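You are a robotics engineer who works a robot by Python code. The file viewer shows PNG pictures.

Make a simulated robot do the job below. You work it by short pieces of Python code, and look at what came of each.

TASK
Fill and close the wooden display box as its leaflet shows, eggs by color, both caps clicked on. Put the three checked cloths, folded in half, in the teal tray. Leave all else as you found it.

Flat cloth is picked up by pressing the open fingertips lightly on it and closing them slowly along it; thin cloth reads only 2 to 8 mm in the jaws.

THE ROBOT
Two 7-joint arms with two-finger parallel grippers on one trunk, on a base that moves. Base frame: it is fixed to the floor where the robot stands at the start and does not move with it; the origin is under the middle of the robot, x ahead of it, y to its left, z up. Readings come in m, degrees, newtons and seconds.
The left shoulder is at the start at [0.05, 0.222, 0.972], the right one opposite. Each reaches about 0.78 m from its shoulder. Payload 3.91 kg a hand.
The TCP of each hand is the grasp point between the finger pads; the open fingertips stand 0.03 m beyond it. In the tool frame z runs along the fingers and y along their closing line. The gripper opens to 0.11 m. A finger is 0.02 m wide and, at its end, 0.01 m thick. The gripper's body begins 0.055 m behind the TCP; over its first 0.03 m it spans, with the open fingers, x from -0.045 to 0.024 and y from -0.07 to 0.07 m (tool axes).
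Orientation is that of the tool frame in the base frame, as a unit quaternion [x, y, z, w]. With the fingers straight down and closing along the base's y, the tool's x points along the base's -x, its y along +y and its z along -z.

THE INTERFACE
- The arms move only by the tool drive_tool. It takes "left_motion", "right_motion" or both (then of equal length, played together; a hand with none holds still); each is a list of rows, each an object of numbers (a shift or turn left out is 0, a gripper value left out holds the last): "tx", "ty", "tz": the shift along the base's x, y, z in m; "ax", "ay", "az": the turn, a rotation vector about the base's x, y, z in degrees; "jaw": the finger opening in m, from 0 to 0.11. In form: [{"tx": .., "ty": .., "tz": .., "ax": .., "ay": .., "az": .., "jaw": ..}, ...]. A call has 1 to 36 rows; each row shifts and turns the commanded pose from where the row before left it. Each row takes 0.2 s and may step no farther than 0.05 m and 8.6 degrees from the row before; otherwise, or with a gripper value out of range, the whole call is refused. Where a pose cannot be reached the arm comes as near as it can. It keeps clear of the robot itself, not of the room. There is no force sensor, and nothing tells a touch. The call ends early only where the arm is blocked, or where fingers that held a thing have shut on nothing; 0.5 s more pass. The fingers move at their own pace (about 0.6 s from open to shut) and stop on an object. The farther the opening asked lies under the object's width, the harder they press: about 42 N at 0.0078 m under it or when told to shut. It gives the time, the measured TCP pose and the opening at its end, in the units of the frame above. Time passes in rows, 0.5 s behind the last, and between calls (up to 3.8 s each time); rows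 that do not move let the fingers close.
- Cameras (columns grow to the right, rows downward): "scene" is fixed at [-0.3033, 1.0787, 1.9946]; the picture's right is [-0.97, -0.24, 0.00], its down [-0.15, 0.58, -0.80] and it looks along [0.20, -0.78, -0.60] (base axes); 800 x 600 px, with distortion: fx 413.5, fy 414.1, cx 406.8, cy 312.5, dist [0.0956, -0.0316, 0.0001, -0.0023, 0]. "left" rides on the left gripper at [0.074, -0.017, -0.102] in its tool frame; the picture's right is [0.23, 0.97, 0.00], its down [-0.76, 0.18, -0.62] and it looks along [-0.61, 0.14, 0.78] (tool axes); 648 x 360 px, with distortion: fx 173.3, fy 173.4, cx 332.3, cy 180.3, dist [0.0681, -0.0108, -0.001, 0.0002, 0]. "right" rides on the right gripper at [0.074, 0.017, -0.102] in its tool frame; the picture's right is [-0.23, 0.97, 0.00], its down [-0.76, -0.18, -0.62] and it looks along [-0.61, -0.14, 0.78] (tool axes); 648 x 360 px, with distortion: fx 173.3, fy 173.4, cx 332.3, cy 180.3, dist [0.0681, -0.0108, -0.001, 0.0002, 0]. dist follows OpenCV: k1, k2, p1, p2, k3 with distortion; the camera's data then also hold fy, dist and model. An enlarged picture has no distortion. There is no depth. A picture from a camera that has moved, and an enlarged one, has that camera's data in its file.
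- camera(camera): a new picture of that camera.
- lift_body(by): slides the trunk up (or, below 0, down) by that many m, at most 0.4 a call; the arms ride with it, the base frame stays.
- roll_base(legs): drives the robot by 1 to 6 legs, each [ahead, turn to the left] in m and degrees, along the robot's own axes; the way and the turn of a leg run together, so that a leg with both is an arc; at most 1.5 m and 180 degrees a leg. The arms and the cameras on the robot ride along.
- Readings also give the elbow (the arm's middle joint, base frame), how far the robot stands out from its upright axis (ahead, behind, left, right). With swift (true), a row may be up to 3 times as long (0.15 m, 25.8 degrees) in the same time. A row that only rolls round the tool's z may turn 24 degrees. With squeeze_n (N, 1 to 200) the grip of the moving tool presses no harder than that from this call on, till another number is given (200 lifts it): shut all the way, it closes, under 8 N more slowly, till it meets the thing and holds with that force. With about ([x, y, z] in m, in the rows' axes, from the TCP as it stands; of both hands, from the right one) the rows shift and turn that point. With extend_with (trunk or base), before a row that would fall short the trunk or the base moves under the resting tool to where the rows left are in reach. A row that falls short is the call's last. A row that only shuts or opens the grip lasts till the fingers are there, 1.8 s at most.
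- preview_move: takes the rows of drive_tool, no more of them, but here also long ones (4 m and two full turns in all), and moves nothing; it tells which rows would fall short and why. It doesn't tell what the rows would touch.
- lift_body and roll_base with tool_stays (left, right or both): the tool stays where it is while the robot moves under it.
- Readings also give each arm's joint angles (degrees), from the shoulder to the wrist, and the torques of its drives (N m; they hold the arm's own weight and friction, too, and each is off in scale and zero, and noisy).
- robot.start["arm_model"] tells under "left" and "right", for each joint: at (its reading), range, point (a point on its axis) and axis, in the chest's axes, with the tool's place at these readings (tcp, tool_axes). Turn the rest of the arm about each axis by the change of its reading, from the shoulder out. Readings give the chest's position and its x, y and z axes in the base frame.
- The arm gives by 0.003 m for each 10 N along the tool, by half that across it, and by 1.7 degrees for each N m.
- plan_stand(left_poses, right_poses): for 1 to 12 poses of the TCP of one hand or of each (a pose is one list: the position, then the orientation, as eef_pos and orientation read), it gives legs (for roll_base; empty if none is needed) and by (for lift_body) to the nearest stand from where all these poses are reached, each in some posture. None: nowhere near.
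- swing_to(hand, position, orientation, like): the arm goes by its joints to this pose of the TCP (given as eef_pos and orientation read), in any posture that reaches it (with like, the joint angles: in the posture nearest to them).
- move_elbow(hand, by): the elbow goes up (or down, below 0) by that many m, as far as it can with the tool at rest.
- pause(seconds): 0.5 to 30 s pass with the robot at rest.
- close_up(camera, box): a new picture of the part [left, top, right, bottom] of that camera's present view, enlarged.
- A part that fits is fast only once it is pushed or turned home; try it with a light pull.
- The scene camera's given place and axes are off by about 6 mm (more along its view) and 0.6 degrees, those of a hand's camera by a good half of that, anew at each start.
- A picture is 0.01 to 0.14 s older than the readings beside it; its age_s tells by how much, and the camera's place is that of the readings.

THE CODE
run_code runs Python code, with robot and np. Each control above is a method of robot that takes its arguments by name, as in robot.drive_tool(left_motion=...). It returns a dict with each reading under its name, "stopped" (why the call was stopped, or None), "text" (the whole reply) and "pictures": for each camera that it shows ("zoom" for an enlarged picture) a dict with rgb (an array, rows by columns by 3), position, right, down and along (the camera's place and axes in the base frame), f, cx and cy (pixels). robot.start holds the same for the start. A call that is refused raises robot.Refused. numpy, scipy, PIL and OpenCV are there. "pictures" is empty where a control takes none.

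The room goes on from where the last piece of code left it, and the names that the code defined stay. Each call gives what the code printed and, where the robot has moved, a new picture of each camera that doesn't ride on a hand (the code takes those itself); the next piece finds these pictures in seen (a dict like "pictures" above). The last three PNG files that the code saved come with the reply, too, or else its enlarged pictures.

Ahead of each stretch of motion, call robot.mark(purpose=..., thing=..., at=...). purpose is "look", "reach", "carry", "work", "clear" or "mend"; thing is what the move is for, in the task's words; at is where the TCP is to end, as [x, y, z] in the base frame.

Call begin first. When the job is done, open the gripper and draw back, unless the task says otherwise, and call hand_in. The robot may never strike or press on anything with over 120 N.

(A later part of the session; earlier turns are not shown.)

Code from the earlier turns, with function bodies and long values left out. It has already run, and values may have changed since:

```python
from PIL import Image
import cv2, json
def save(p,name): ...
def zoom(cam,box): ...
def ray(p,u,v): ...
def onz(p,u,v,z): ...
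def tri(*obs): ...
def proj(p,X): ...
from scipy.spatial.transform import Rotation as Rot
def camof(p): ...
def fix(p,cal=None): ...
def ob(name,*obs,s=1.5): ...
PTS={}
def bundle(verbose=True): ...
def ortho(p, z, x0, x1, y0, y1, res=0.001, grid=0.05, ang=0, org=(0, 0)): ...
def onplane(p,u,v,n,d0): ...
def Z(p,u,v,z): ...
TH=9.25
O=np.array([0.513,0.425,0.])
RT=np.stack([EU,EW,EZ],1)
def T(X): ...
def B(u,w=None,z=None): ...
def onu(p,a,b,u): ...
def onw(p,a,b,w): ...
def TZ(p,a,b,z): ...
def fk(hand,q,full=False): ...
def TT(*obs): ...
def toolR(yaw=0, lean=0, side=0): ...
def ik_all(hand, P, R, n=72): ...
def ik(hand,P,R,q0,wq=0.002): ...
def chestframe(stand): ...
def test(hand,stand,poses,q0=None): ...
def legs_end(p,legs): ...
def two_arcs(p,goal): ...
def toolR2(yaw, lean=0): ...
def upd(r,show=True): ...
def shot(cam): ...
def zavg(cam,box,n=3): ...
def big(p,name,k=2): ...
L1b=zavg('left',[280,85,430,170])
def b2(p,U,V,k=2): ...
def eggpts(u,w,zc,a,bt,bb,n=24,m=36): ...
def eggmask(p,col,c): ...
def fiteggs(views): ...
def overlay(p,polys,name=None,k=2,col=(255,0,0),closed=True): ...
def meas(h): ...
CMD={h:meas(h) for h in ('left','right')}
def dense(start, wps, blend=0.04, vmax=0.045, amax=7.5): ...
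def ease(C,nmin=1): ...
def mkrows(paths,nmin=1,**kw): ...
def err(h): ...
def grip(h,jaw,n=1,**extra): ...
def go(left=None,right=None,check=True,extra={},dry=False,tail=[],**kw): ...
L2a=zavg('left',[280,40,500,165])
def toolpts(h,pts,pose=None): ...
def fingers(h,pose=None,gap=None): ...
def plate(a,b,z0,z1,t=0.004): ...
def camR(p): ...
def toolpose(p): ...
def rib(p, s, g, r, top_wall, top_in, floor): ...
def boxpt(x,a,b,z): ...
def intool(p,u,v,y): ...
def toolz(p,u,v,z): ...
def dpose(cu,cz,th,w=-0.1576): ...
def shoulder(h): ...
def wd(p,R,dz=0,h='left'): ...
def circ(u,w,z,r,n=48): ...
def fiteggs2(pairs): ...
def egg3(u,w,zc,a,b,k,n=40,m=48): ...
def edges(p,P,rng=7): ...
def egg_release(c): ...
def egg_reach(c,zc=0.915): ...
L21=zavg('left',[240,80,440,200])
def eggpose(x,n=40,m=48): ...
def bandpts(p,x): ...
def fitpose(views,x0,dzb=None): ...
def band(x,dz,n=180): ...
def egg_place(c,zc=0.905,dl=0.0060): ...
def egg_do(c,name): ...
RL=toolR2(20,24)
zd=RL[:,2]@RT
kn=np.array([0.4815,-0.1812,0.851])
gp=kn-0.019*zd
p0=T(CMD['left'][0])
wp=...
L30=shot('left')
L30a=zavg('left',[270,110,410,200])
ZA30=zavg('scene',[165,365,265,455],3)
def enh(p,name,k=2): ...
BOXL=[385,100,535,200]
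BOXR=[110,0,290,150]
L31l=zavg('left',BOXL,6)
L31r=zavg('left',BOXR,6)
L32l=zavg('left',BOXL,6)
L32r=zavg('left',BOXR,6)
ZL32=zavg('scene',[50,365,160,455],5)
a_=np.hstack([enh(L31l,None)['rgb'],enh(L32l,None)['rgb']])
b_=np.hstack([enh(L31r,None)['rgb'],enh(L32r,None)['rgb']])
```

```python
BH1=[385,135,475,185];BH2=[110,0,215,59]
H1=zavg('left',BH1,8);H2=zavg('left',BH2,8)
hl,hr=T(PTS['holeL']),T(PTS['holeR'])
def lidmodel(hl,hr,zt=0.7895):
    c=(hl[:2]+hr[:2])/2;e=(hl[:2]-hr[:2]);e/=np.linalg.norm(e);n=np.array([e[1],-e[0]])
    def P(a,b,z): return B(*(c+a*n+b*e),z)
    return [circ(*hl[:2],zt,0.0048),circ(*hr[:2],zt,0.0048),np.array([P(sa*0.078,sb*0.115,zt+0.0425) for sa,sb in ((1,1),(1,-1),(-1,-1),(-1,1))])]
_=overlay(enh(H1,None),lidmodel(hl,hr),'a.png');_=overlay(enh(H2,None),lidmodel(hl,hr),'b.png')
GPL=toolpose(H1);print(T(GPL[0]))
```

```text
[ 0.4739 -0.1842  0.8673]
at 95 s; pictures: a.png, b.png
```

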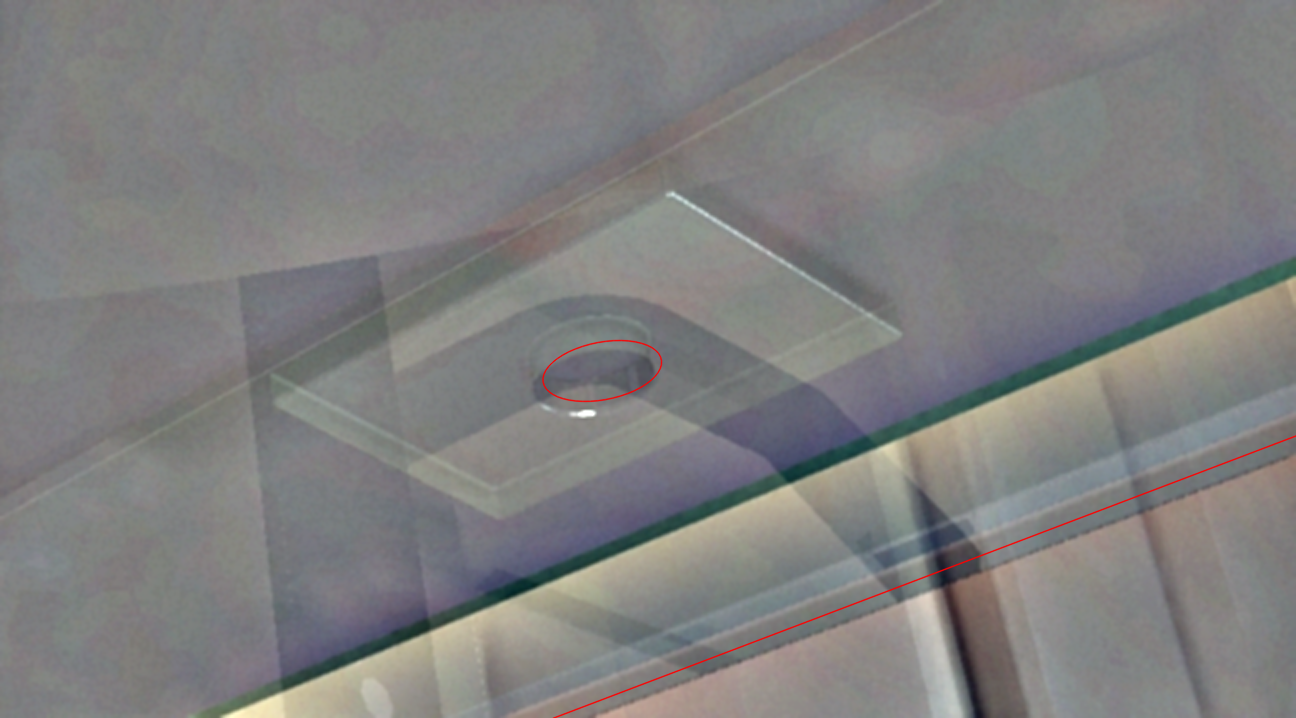

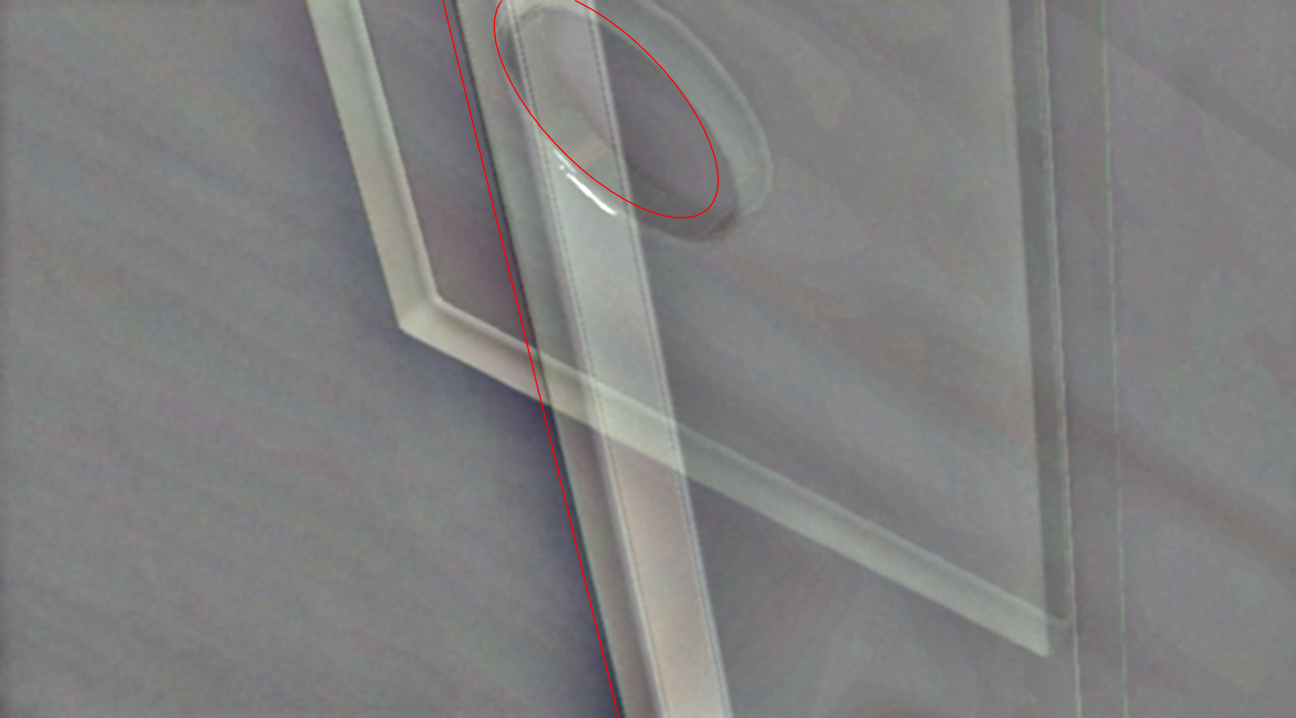

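```python
for z in (0.7885,0.7895,0.7905):
    a=TZ(*b2(H1,594,382),z);b=TZ(*b2(H2,622,124),z);print(z,a,b,np.linalg.norm(a-b),np.degrees(np.arctan2(b[0]-a[0],a[1]-b[1])))
    print('  tabL',[TZ(*b2(H1,*uv),z)[:2] for uv in [(668,193),(903,334),(500,519),(276,402)]])
    print('  tabR',[TZ(*b2(H2,*uv),z)[:2] for uv in [(400,325),(1047,656)]])
print('bottoms',TZ(*b2(H1,591,347),0.7855),TZ(*b2(H2,438,300),0.7855),TZ(*b2(H1,497,487),0.7855))
a=TZ(*b2(H1,594,382),0.7895);b=TZ(*b2(H2,622,124),0.7895)
q=[circ(*a[:2],z,0.0048) for z in (0.7895,0.7855)]+[circ(*b[:2],z,0.0048) for z in (0.7895,0.7855)]
i1=overlay(enh(H1,None),q[:2]);i2=overlay(enh(H2,None),q[2:]);Image.fromarray(np.hstack([i1[200:560,400:800],i2[0:360,420:820]])).resize((1400,630)).save('a.png')
```

```text
0.7885 [ 0.4812 -0.0444  0.7885] [ 0.4868 -0.3149  0.7885] 0.2704967448584013 1.1741145142640348
  tabL [array([ 0.4618, -0.0638]), array([ 0.4608, -0.0314]), array([ 0.5007, -0.0303]), array([ 0.5011, -0.0631])]
  tabR [array([ 0.507 , -0.3284]), array([ 0.5064, -0.2954])]
0.7895 [ 0.4805 -0.0458  0.7895] [ 0.486  -0.3143  0.7895] 0.2685901627327723 1.1741145142640477
  tabL [array([ 0.4612, -0.065 ]), array([ 0.4602, -0.0328]), array([ 0.4999, -0.0318]), array([ 0.5002, -0.0644])]
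  tabR [array([ 0.5061, -0.3277]), array([ 0.5055, -0.295 ])]
0.7905 [ 0.4797 -0.0472  0.7905] [ 0.4852 -0.3138  0.7905] 0.2666835806071433 1.1741145142640368
  tabL [array([ 0.4605, -0.0662]), array([ 0.4596, -0.0343]), array([ 0.499 , -0.0332]), array([ 0.4994, -0.0656])]
  tabR [array([ 0.5051, -0.3271]), array([ 0.5045, -0.2946])]
bottoms [ 0.4804 -0.0454  0.7855] [ 0.5067 -0.3279  0.7855] [ 0.4999 -0.0313  0.7855]
at 95 s; pictures: a.png
```

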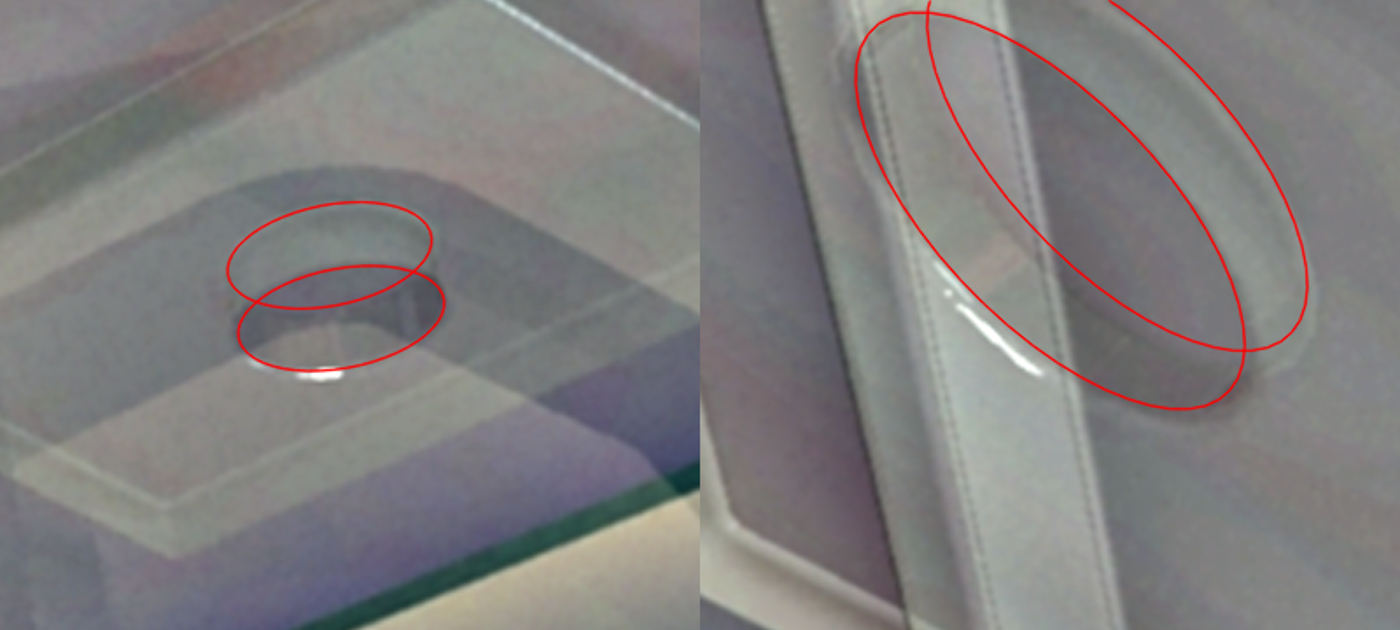

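```python
HC=np.array([0.48305,-0.1802,0.7898]);Pg=T(GPL[0]);Rg_=GPL[1]
HT=[GPL[1].T@(B(*h,0.7898)-GPL[0]) for h in ((0.4803,-0.0462),(0.4858,-0.3142))]
Rz=Rot.from_euler('z',-1.18-0.1,degrees=True).as_matrix()
lp=np.array([0.1097,-0.1942,0.7898])+Rz@(Pg-HC)+[0.0003,0,0];RLp=Rz@RL;print(lp)
robot.mark(purpose='carry',thing='clear lid onto the display box',at=list(B(lp+[0,0,0.0357])))
r=upd(robot.lift_body(by=0.038))
CMD['left']=(CMD['left'][0]+[0,0,0.038],CMD['left'][1]);CMD['right']=meas('right');print(err('left'))
H1b=zavg('left',BH1,4);H2b=zavg('left',BH2,4)
wp=[((0.33,-0.19,lp[2]+0.084),RLp,None,0.035),(lp+[0,0,0.084],None,None,0.035),(lp+[0,0,0.061],None,None,0.012)]
r=go(left=wp,blend=0.011)
H3=zavg('left',BH1,8);H4=zavg('left',BH2,8)
def hole_circ(p):
    P,R=toolpose(p);return [[circ(*T(P+R@h)[:2],T(P+R@h)[2]-d,0.005) for d in (0,0.004)] for h in HT]
_=overlay(enh(H3,None),hole_circ(H3)[0],'a.png');_=overlay(enh(H4,None),hole_circ(H4)[1],'b.png')
ZA33=zavg('scene',[160,360,270,455],4);big(ZA33,'c.png',1.6)
```

```text
[ 0.1008 -0.198   0.8673]
stopped: None
left T [ 0.4736 -0.1841  0.9051] gap 0.0252 q [  77.   30. -101.   36.  -96.   50. -147.] elbow [ 0.13 -0.2   1.17]
right T [ 0.2256 -0.5869  1.2509] gap 0.1099 q [ 122.   18.  -92.   88.  -60.   98. -108.] elbow [ 0.12 -0.85  1.39]
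chest [-0.1772 -0.5581  1.2382] xyh [0.4242, -0.1547, 9.6]
(array([-0.7, -0.3, -1.3]), array([-0.1 ,  0.25,  0.1 ]))
left 15 rows; T [ 0.0998 -0.1975  0.9273] err [-0.9  0.4 -1. ] [-0.26  0.2  -0.11] gap 0.0252 q [  81.   97. -120.  140. -147.   58. -100.] tq [2.68, 0.63, 4.61, 2.34, -0.52, -0.03, 0.03]
at 100 s; pictures: scene, a.png, b.png, c.png
```

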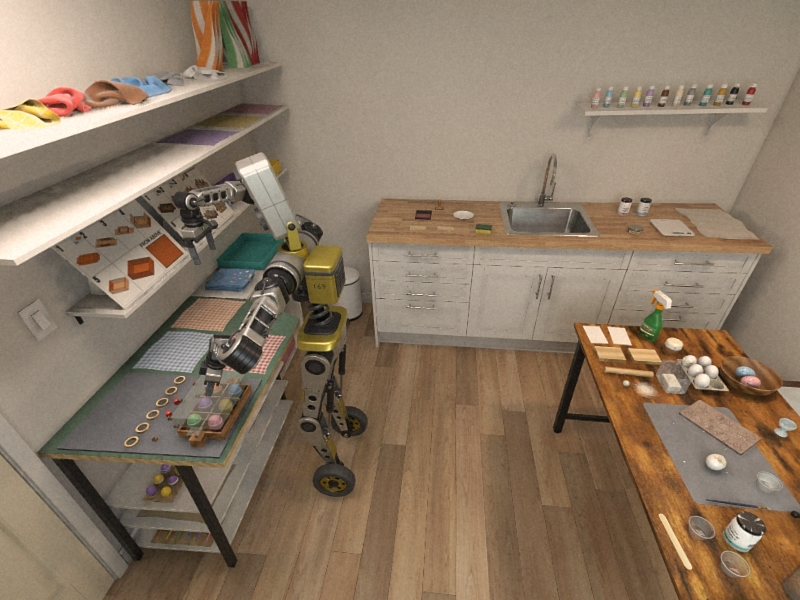

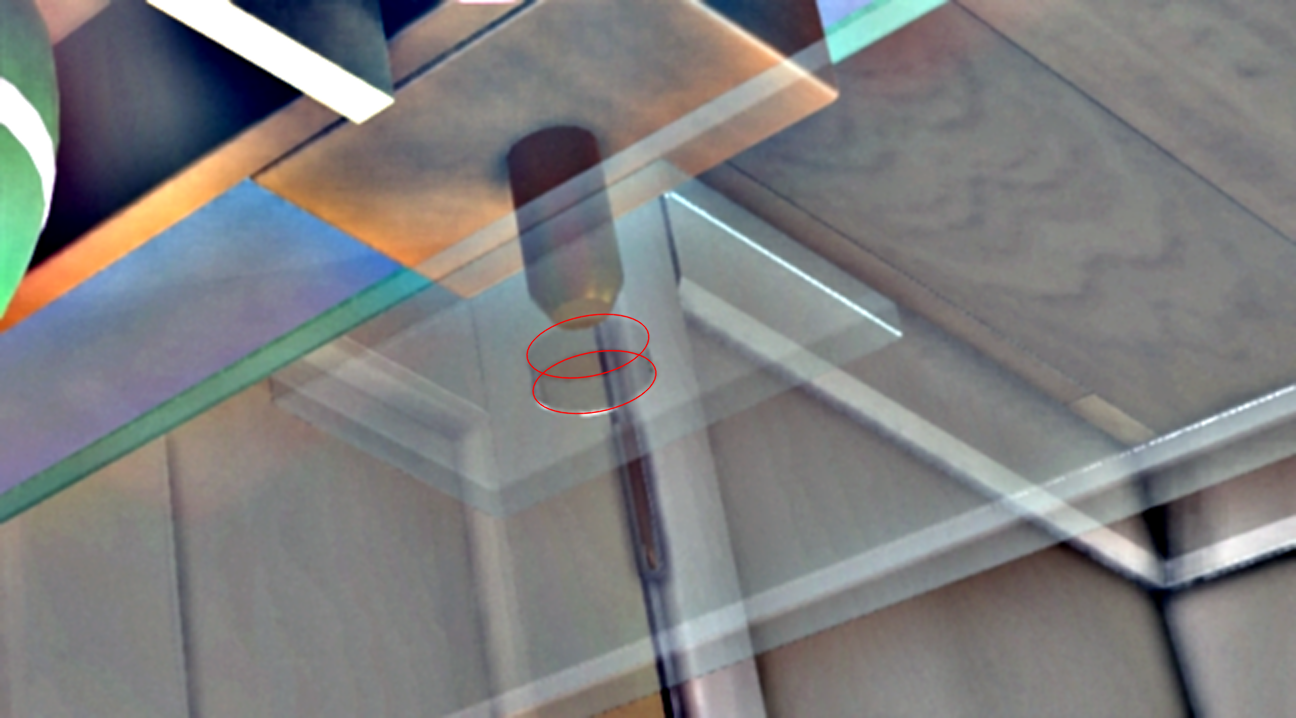

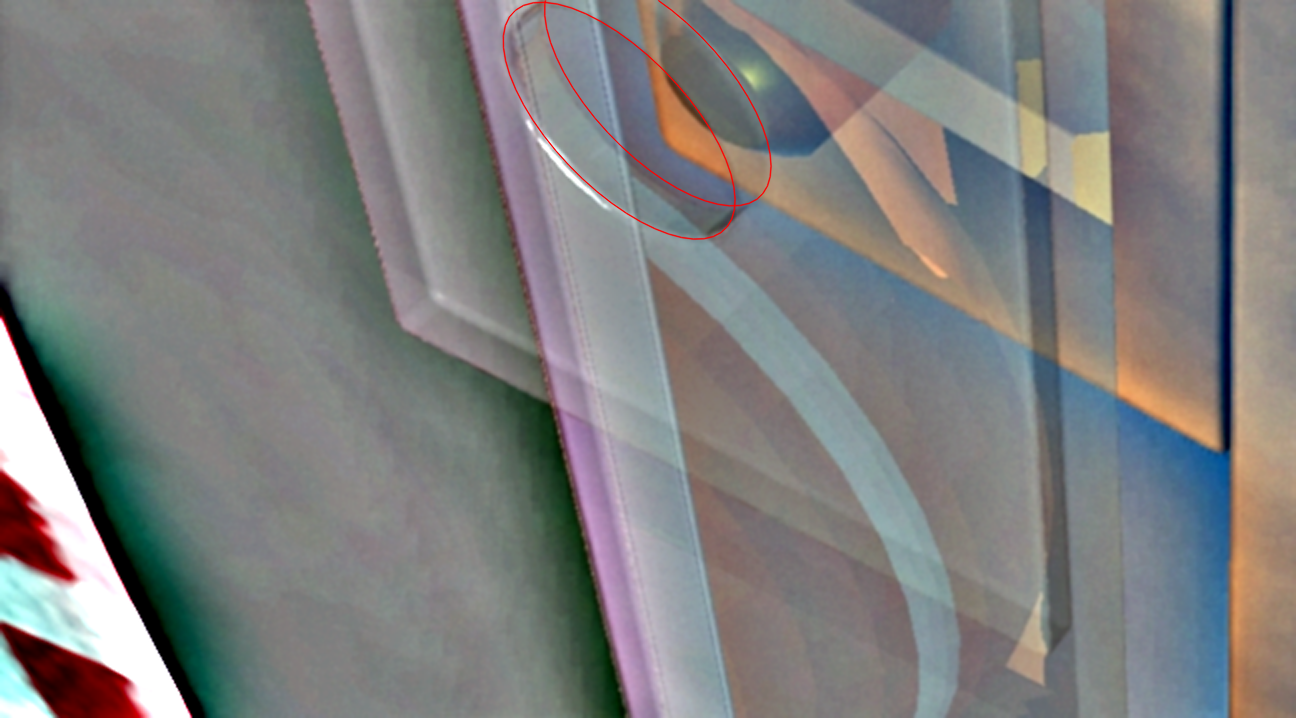

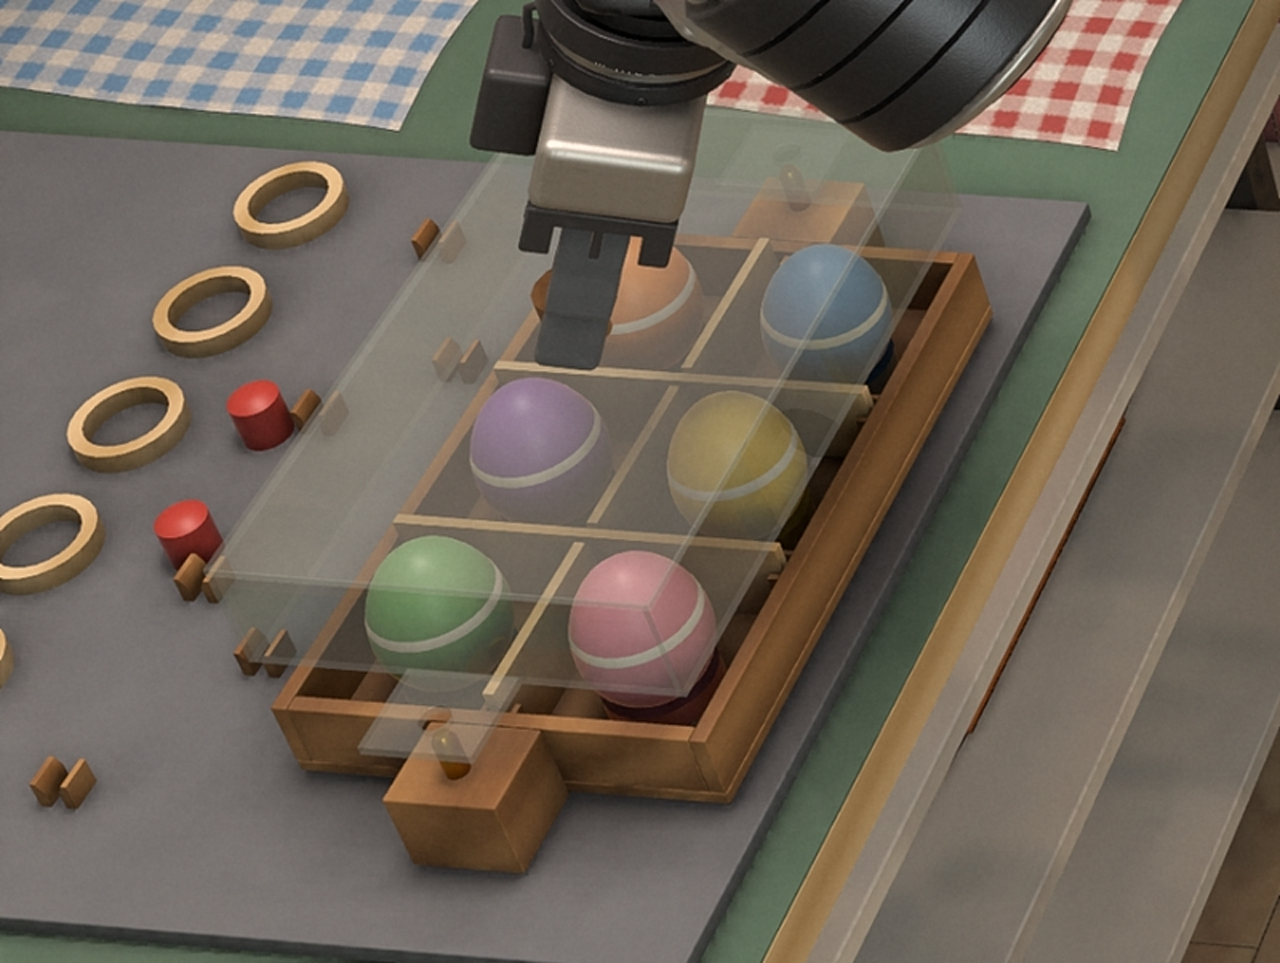

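```python
P,R=toolpose(H3);print('holes',[T(P+R@h) for h in HT])
for z in (0.8405,0.8412,0.842):
    a=TZ(*b2(H3,580,313),z);b=TZ(*b2(H4,716,88),z);print(z,a,b,np.linalg.norm(a-b))
print('pin base L',TZ(*b2(H3,553,151),0.8212))
print('lug corners',TZ(*b2(H3,836,95),0.8212),TZ(*b2(H3,468,299),0.8212),TZ(*b2(H3,250,179),0.8212),TZ(*b2(H4,662,140),0.8212),TZ(*b2(H4,1223,453),0.8212))
```

```text
holes [array([ 0.1105, -0.0603,  0.8489]), array([ 0.1088, -0.3283,  0.8495])]
0.8405 [ 0.111  -0.0595  0.8405] [ 0.1105 -0.3281  0.8405] 0.2686116880839467
0.8412 [ 0.1105 -0.0604  0.8412] [ 0.11   -0.3278  0.8412] 0.2673537970627706
0.842 [ 0.1099 -0.0614  0.842 ] [ 0.1094 -0.3273  0.842 ] 0.2659162073242834
pin base L [ 0.1109 -0.0592  0.8212]
lug corners [ 0.0912 -0.0463  0.8212] [ 0.1305 -0.0458  0.8212] [ 0.1306 -0.0783  0.8212] [ 0.1301 -0.342   0.8212] [ 0.1302 -0.3094  0.8212]
at 100 s; pictures: none, as the robot has not moved
```

```python
p=T(CMD['left'][0])+[0.0008,0.0002,0];Rn=Rot.from_euler('z',0.26,degrees=True).as_matrix()@CMD['left'][1]
r=go(left=[(p+[0,0,-0.002],Rn,None,0.002),(p+[0,0,-0.0115],None,None,0.004)],blend=0.001)
e=err('left')
H5=zavg('left',BH1,4);H6=zavg('left',BH2,4)
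if e[0][2]<0.6:
    r=go(left=[(p+[0,0,-0.0248],None,None,0.005)])
    H5=zavg('left',BH1,4);H6=zavg('left',BH2,4)
i1=overlay(enh(H5,None),hole_circ(H5)[0],k=1);i2=overlay(enh(H6,None),hole_circ(H6)[1],k=1);Image.fromarray(np.hstack([i1,i2])).save('a.png')
ZA34=zavg('scene',[160,360,270,455],4);big(ZA34,'b.png',1.6)
```

```text
left 5 rows; T [ 0.1013 -0.1971  0.9166] err [-0.2  0.7 -0.2] [-0.22  0.17  0.01] gap 0.0252 q [  80.   95. -121.  139. -149.   57.  -97.] tq [2.53, 0.74, 4.8, 2.27, -0.56, -0.03, 0.09]
left 5 rows; T [ 0.1011 -0.1974  0.9039] err [-0.5  0.4  0.4] [-0.11  0.18  0.03] gap 0.0252 q [  78.   93. -122.  137. -152.   56.  -94.] tq [2.04, 0.02, 3.64, 2.01, -0.28, 0.06, 0.09]
at 102 s; pictures: scene, a.png, b.png
```

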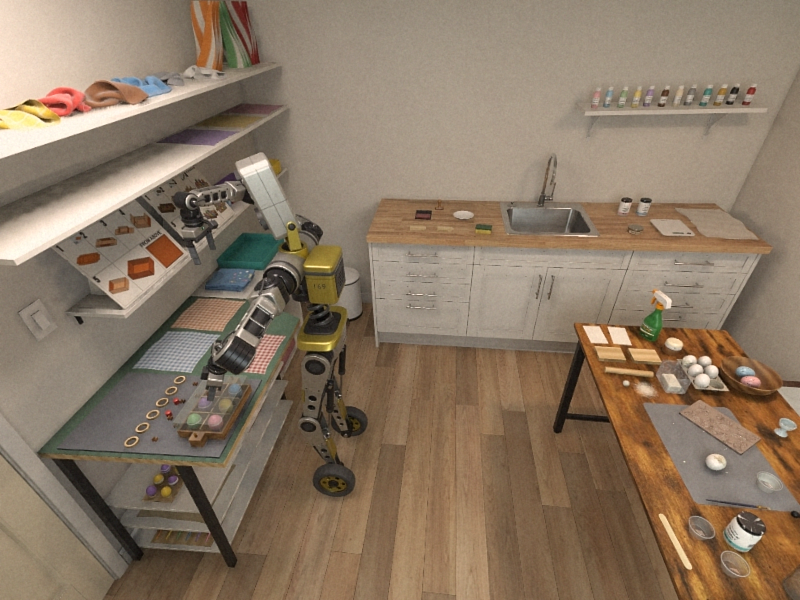

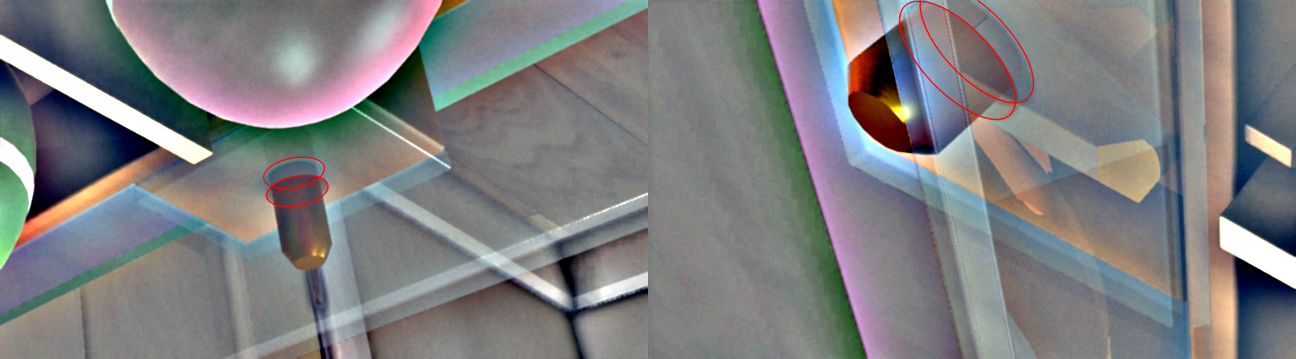

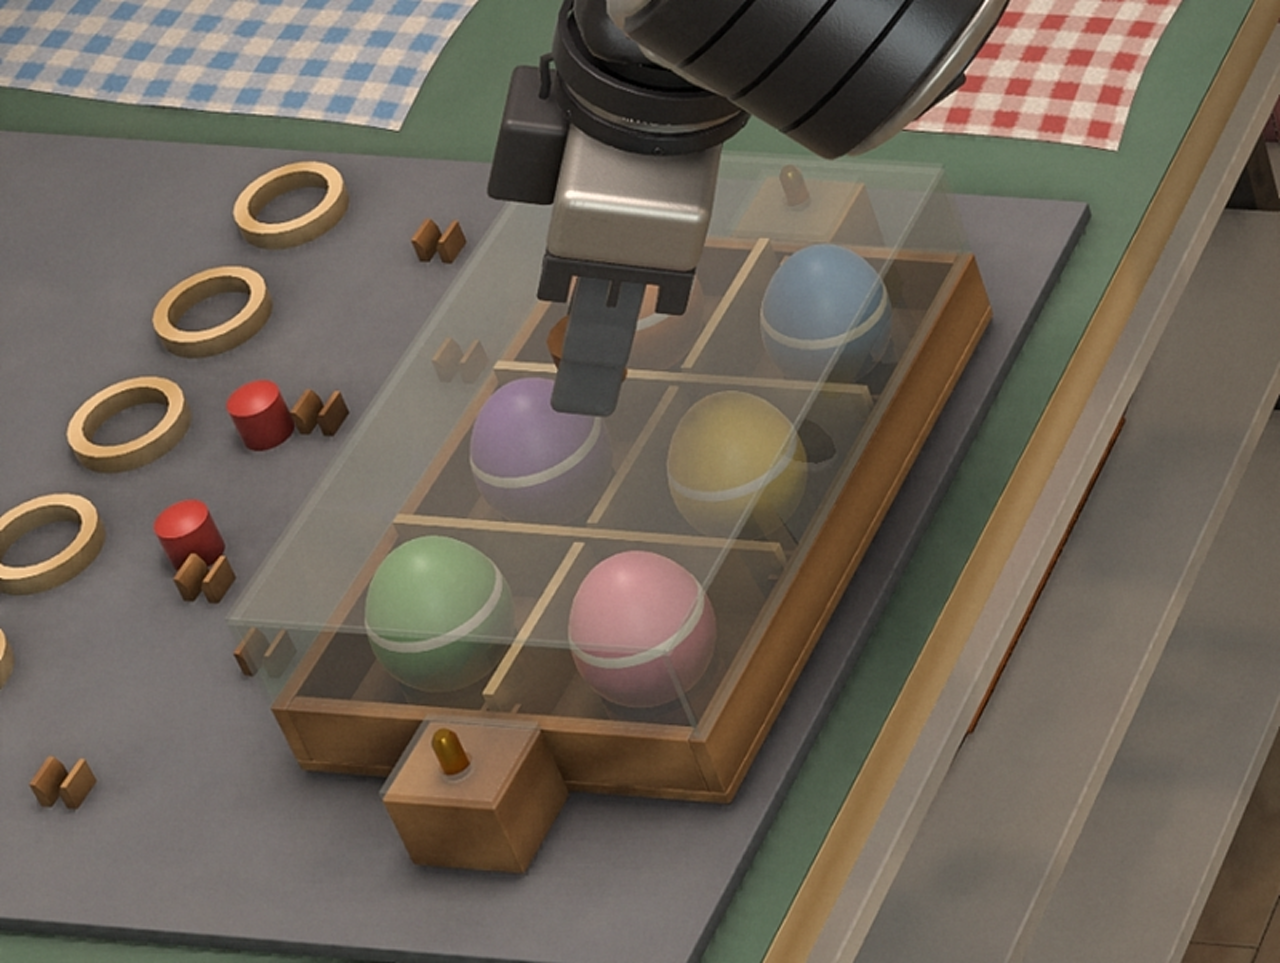

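```python
print(TT(b2(L21,934,226),b2(L2a,1031,134),b2(L1b,529,232)),TT(b2(L21,1104,529),b2(L2a,850,474),b2(L1b,712,260)))
print('clipR top corner',TT(b2(L21,1010,155),b2(L2a,1077,155)))
zc=0.7975
print('clipR far plate',[TZ(*b2(L21,*uv),zc)[:2] for uv in [(982,68),(999,62),(1029,143),(1010,155)]])
print('clipR base',[TZ(*b2(L21,*uv),0.7855)[:2] for uv in [(955,50),(981,36)]])
print('clipL far plate',[TZ(*b2(L21,*uv),zc)[:2] for uv in [(1163,575),(1180,572)]],'near plate',[TZ(*b2(L21,*uv),zc)[:2] for uv in [(1217,492),(1232,490),(1248,547),(1235,550)]])
cR=TZ(*b2(L21,934,226),0.8050);cL=TZ(*b2(L21,1104,529),0.8050);print(cR,cL)
_=overlay(L21,[circ(*c[:2],z,0.009) for c in (cR,cL) for z in (0.805,0.7855)],'a.png')
Image.fromarray(np.hstack([ortho(L21,zc,0.24,0.33,-0.27,-0.12,res=0.0002,grid=0.01,ang=TH,org=O[:2]),ortho(L2a,zc,0.24,0.33,-0.27,-0.12,res=0.0002,grid=0.01,ang=TH,org=O[:2])])).save('b.png')
```

```text
(array([ 0.2831, -0.2282,  0.8053]), array([0.1, 0.2, 0.1])) (array([ 0.278 , -0.1702,  0.8051]), array([0.1, 0.2, 0.2]))
clipR top corner (array([ 0.2709, -0.2286,  0.7998]), array([0.7, 0.7]))
clipR far plate [array([ 0.2706, -0.2399]), array([ 0.2686, -0.2394]), array([ 0.2685, -0.2283]), array([ 0.2711, -0.2281])]
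clipR base [array([ 0.271 , -0.2397]), array([ 0.2675, -0.2395])]
clipL far plate [array([ 0.2715, -0.1489]), array([ 0.2689, -0.1481])] near plate [array([ 0.2601, -0.1612]), array([ 0.258 , -0.1604]), array([ 0.2582, -0.1475]), array([ 0.2602, -0.148 ])]
[ 0.2832 -0.228   0.805 ] [ 0.2781 -0.1701  0.805 ]
at 102 s; pictures: a.png, b.png
```

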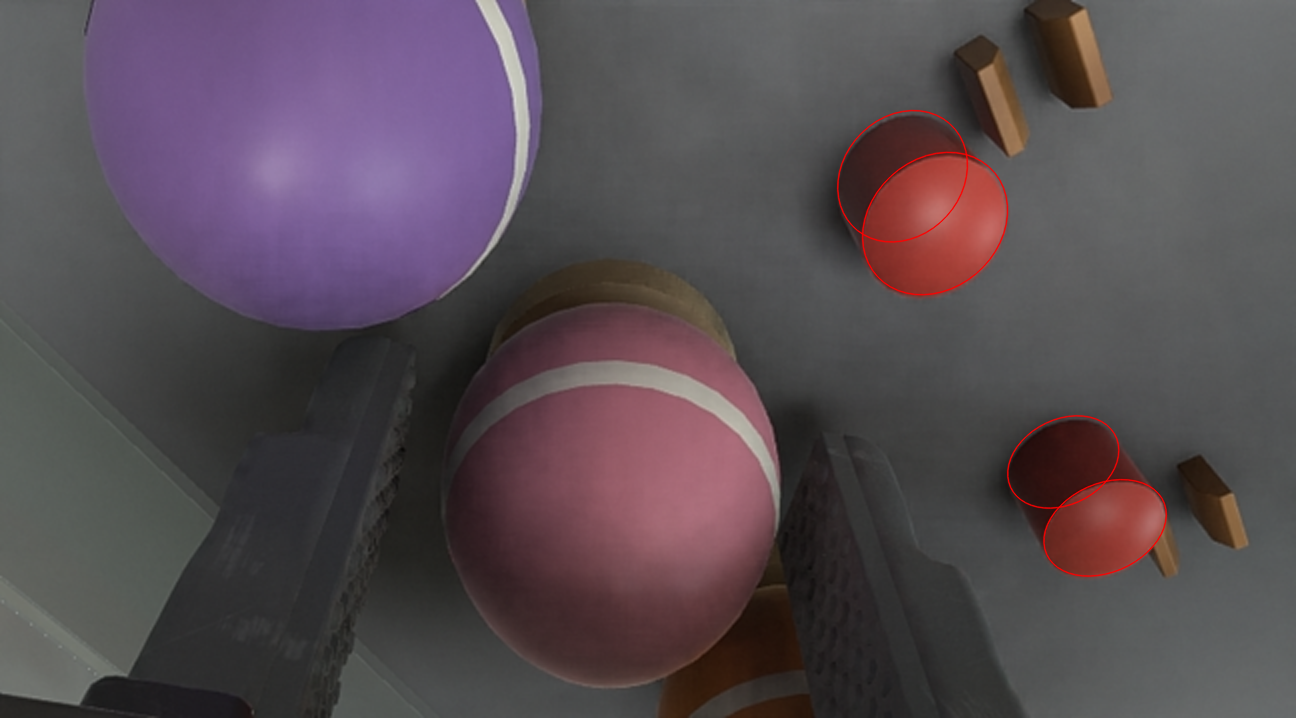

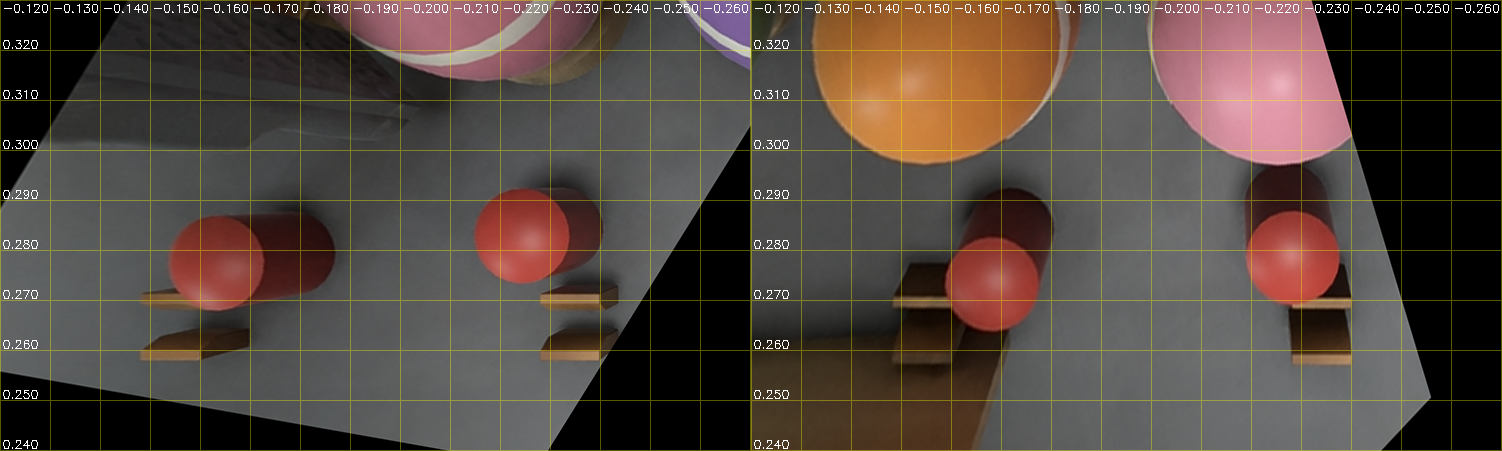

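```python
robot.mark(purpose='clear',thing='clear lid',at=list(CMD['left'][0]+[0,0,0.04]))
r=grip('left',0.038)
p0=T(CMD['left'][0]);cR=np.array([0.2835,-0.2283])
robot.mark(purpose='reach',thing='first red cap',at=list(B(*cR,0.8225)))
r=go(left=[((p0[0],p0[1],0.945),None,None,0.025),((0.20,-0.212,0.945),toolR2(20,10),None),((*cR,0.92),toolR(20),0.031),((*cR,0.86),None,None,0.03),((*cR,0.8225),None,None,0.016)],blend=0.018)
L35=zavg('left',[270,110,410,200]);_=overlay(L35,fingers('left')+[circ(0.2831,-0.2281,z,0.009) for z in (0.805,0.786)],'a.png')
ZA35=zavg('scene',[160,360,270,455],4);big(ZA35,'b.png',1.6)
```

```text
left gap 0.0381 T [ 0.1014 -0.1975  0.9029] err [-0.2  0.3 -0.6] [-0.11  0.18  0.03] None
left 12 rows; T [ 0.2825 -0.2279  0.8221] err [-1.   0.4 -0.4] [-0.12  0.1   0.07] gap 0.0311 q [  74.   49. -110.   77.  -94.   56. -129.] tq [10.56, 1.11, 4.98, -0.02, -0.2, 0.04, 0.09]
at 105 s; pictures: scene, a.png, b.png
```

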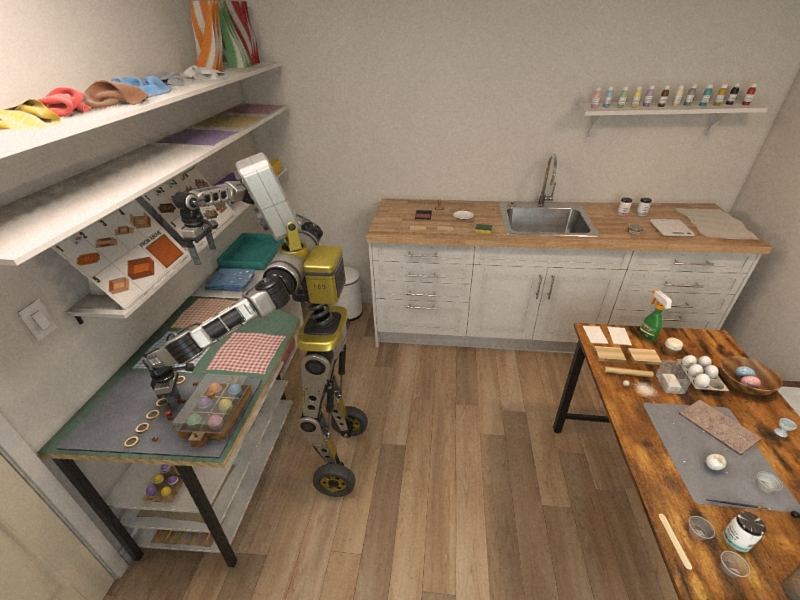

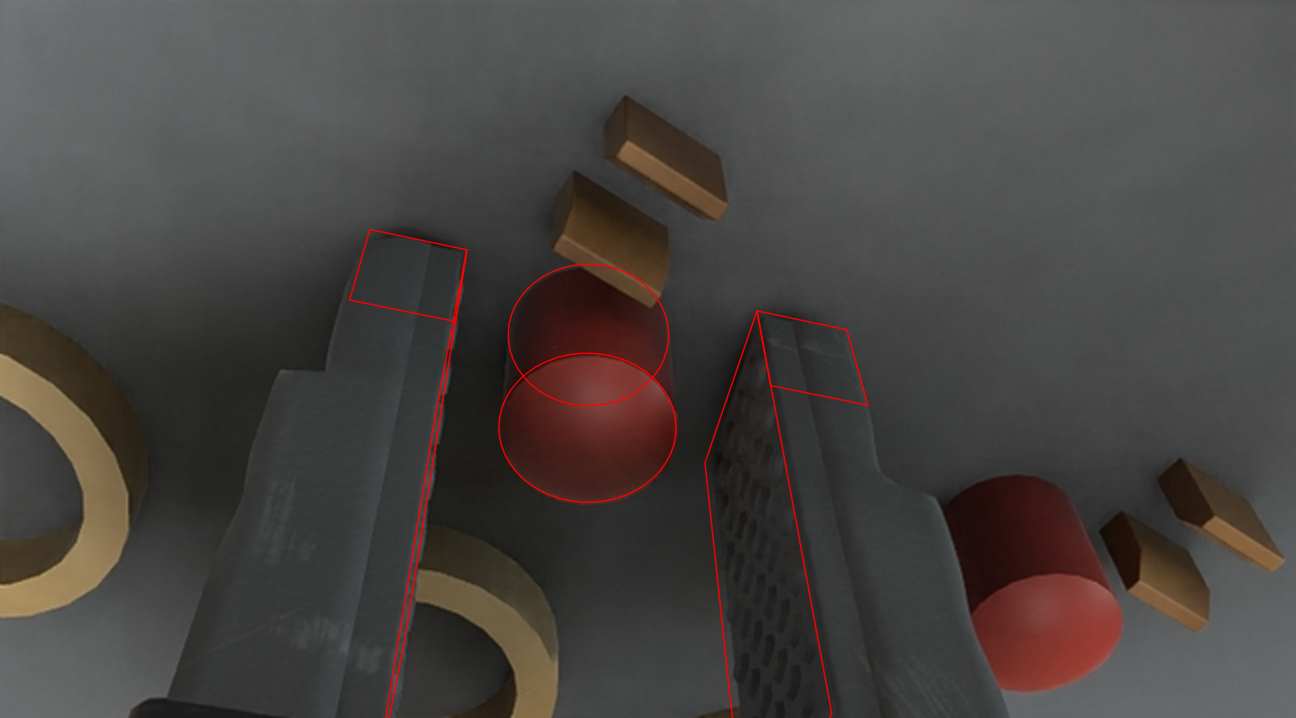

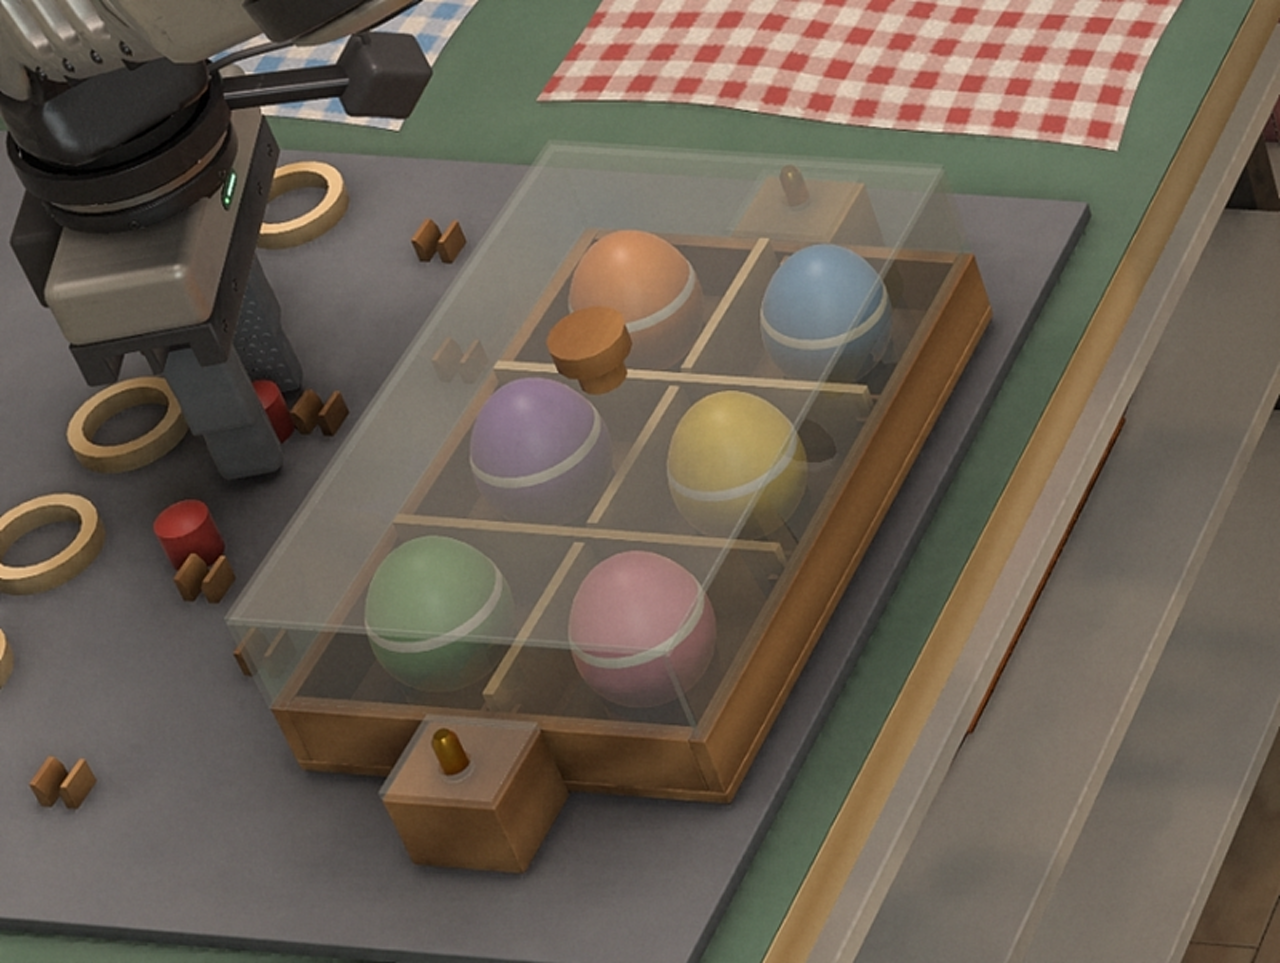

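```python
r=grip('left',0.0,squeeze_n=200)
L36=zavg('left',[270,110,410,200])
pR=np.array([0.1108,-0.3283])
robot.mark(purpose='carry',thing='first red cap onto the right pin',at=list(B(*pR,0.862)))
r=go(left=[((*cR,0.875),None,None,0.03),((0.235,-0.295,0.912),toolR(45),None),((pR[0],pR[1]-0.002,0.912),toolR(88),None),((*pR,0.882),toolR(90),None,0.014)],blend=0.014)
L37=zavg('left',[280,95,400,175],5);big(L37,'a.png');big(L36,'b.png')
ZA37=zavg('scene',[195,355,265,410],4);big(ZA37,'c.png',1.6)
```

```text
left gap 0.0166 T [ 0.2825 -0.228   0.8222] err [-1.   0.3 -0.3] [-0.11 -0.01  0.07] None
left 15 rows; T [ 0.1099 -0.3283  0.8815] err [-0.9 -0.  -0.5] [ 0.14 -0.34  0.08] gap 0.0166 q [  76.   61. -113.  128. -120.   68.  -16.] tq [7.0, 0.52, 4.45, 2.02, -0.05, 0.04, 0.02]
at 109 s; pictures: scene, a.png, b.png, c.png
```

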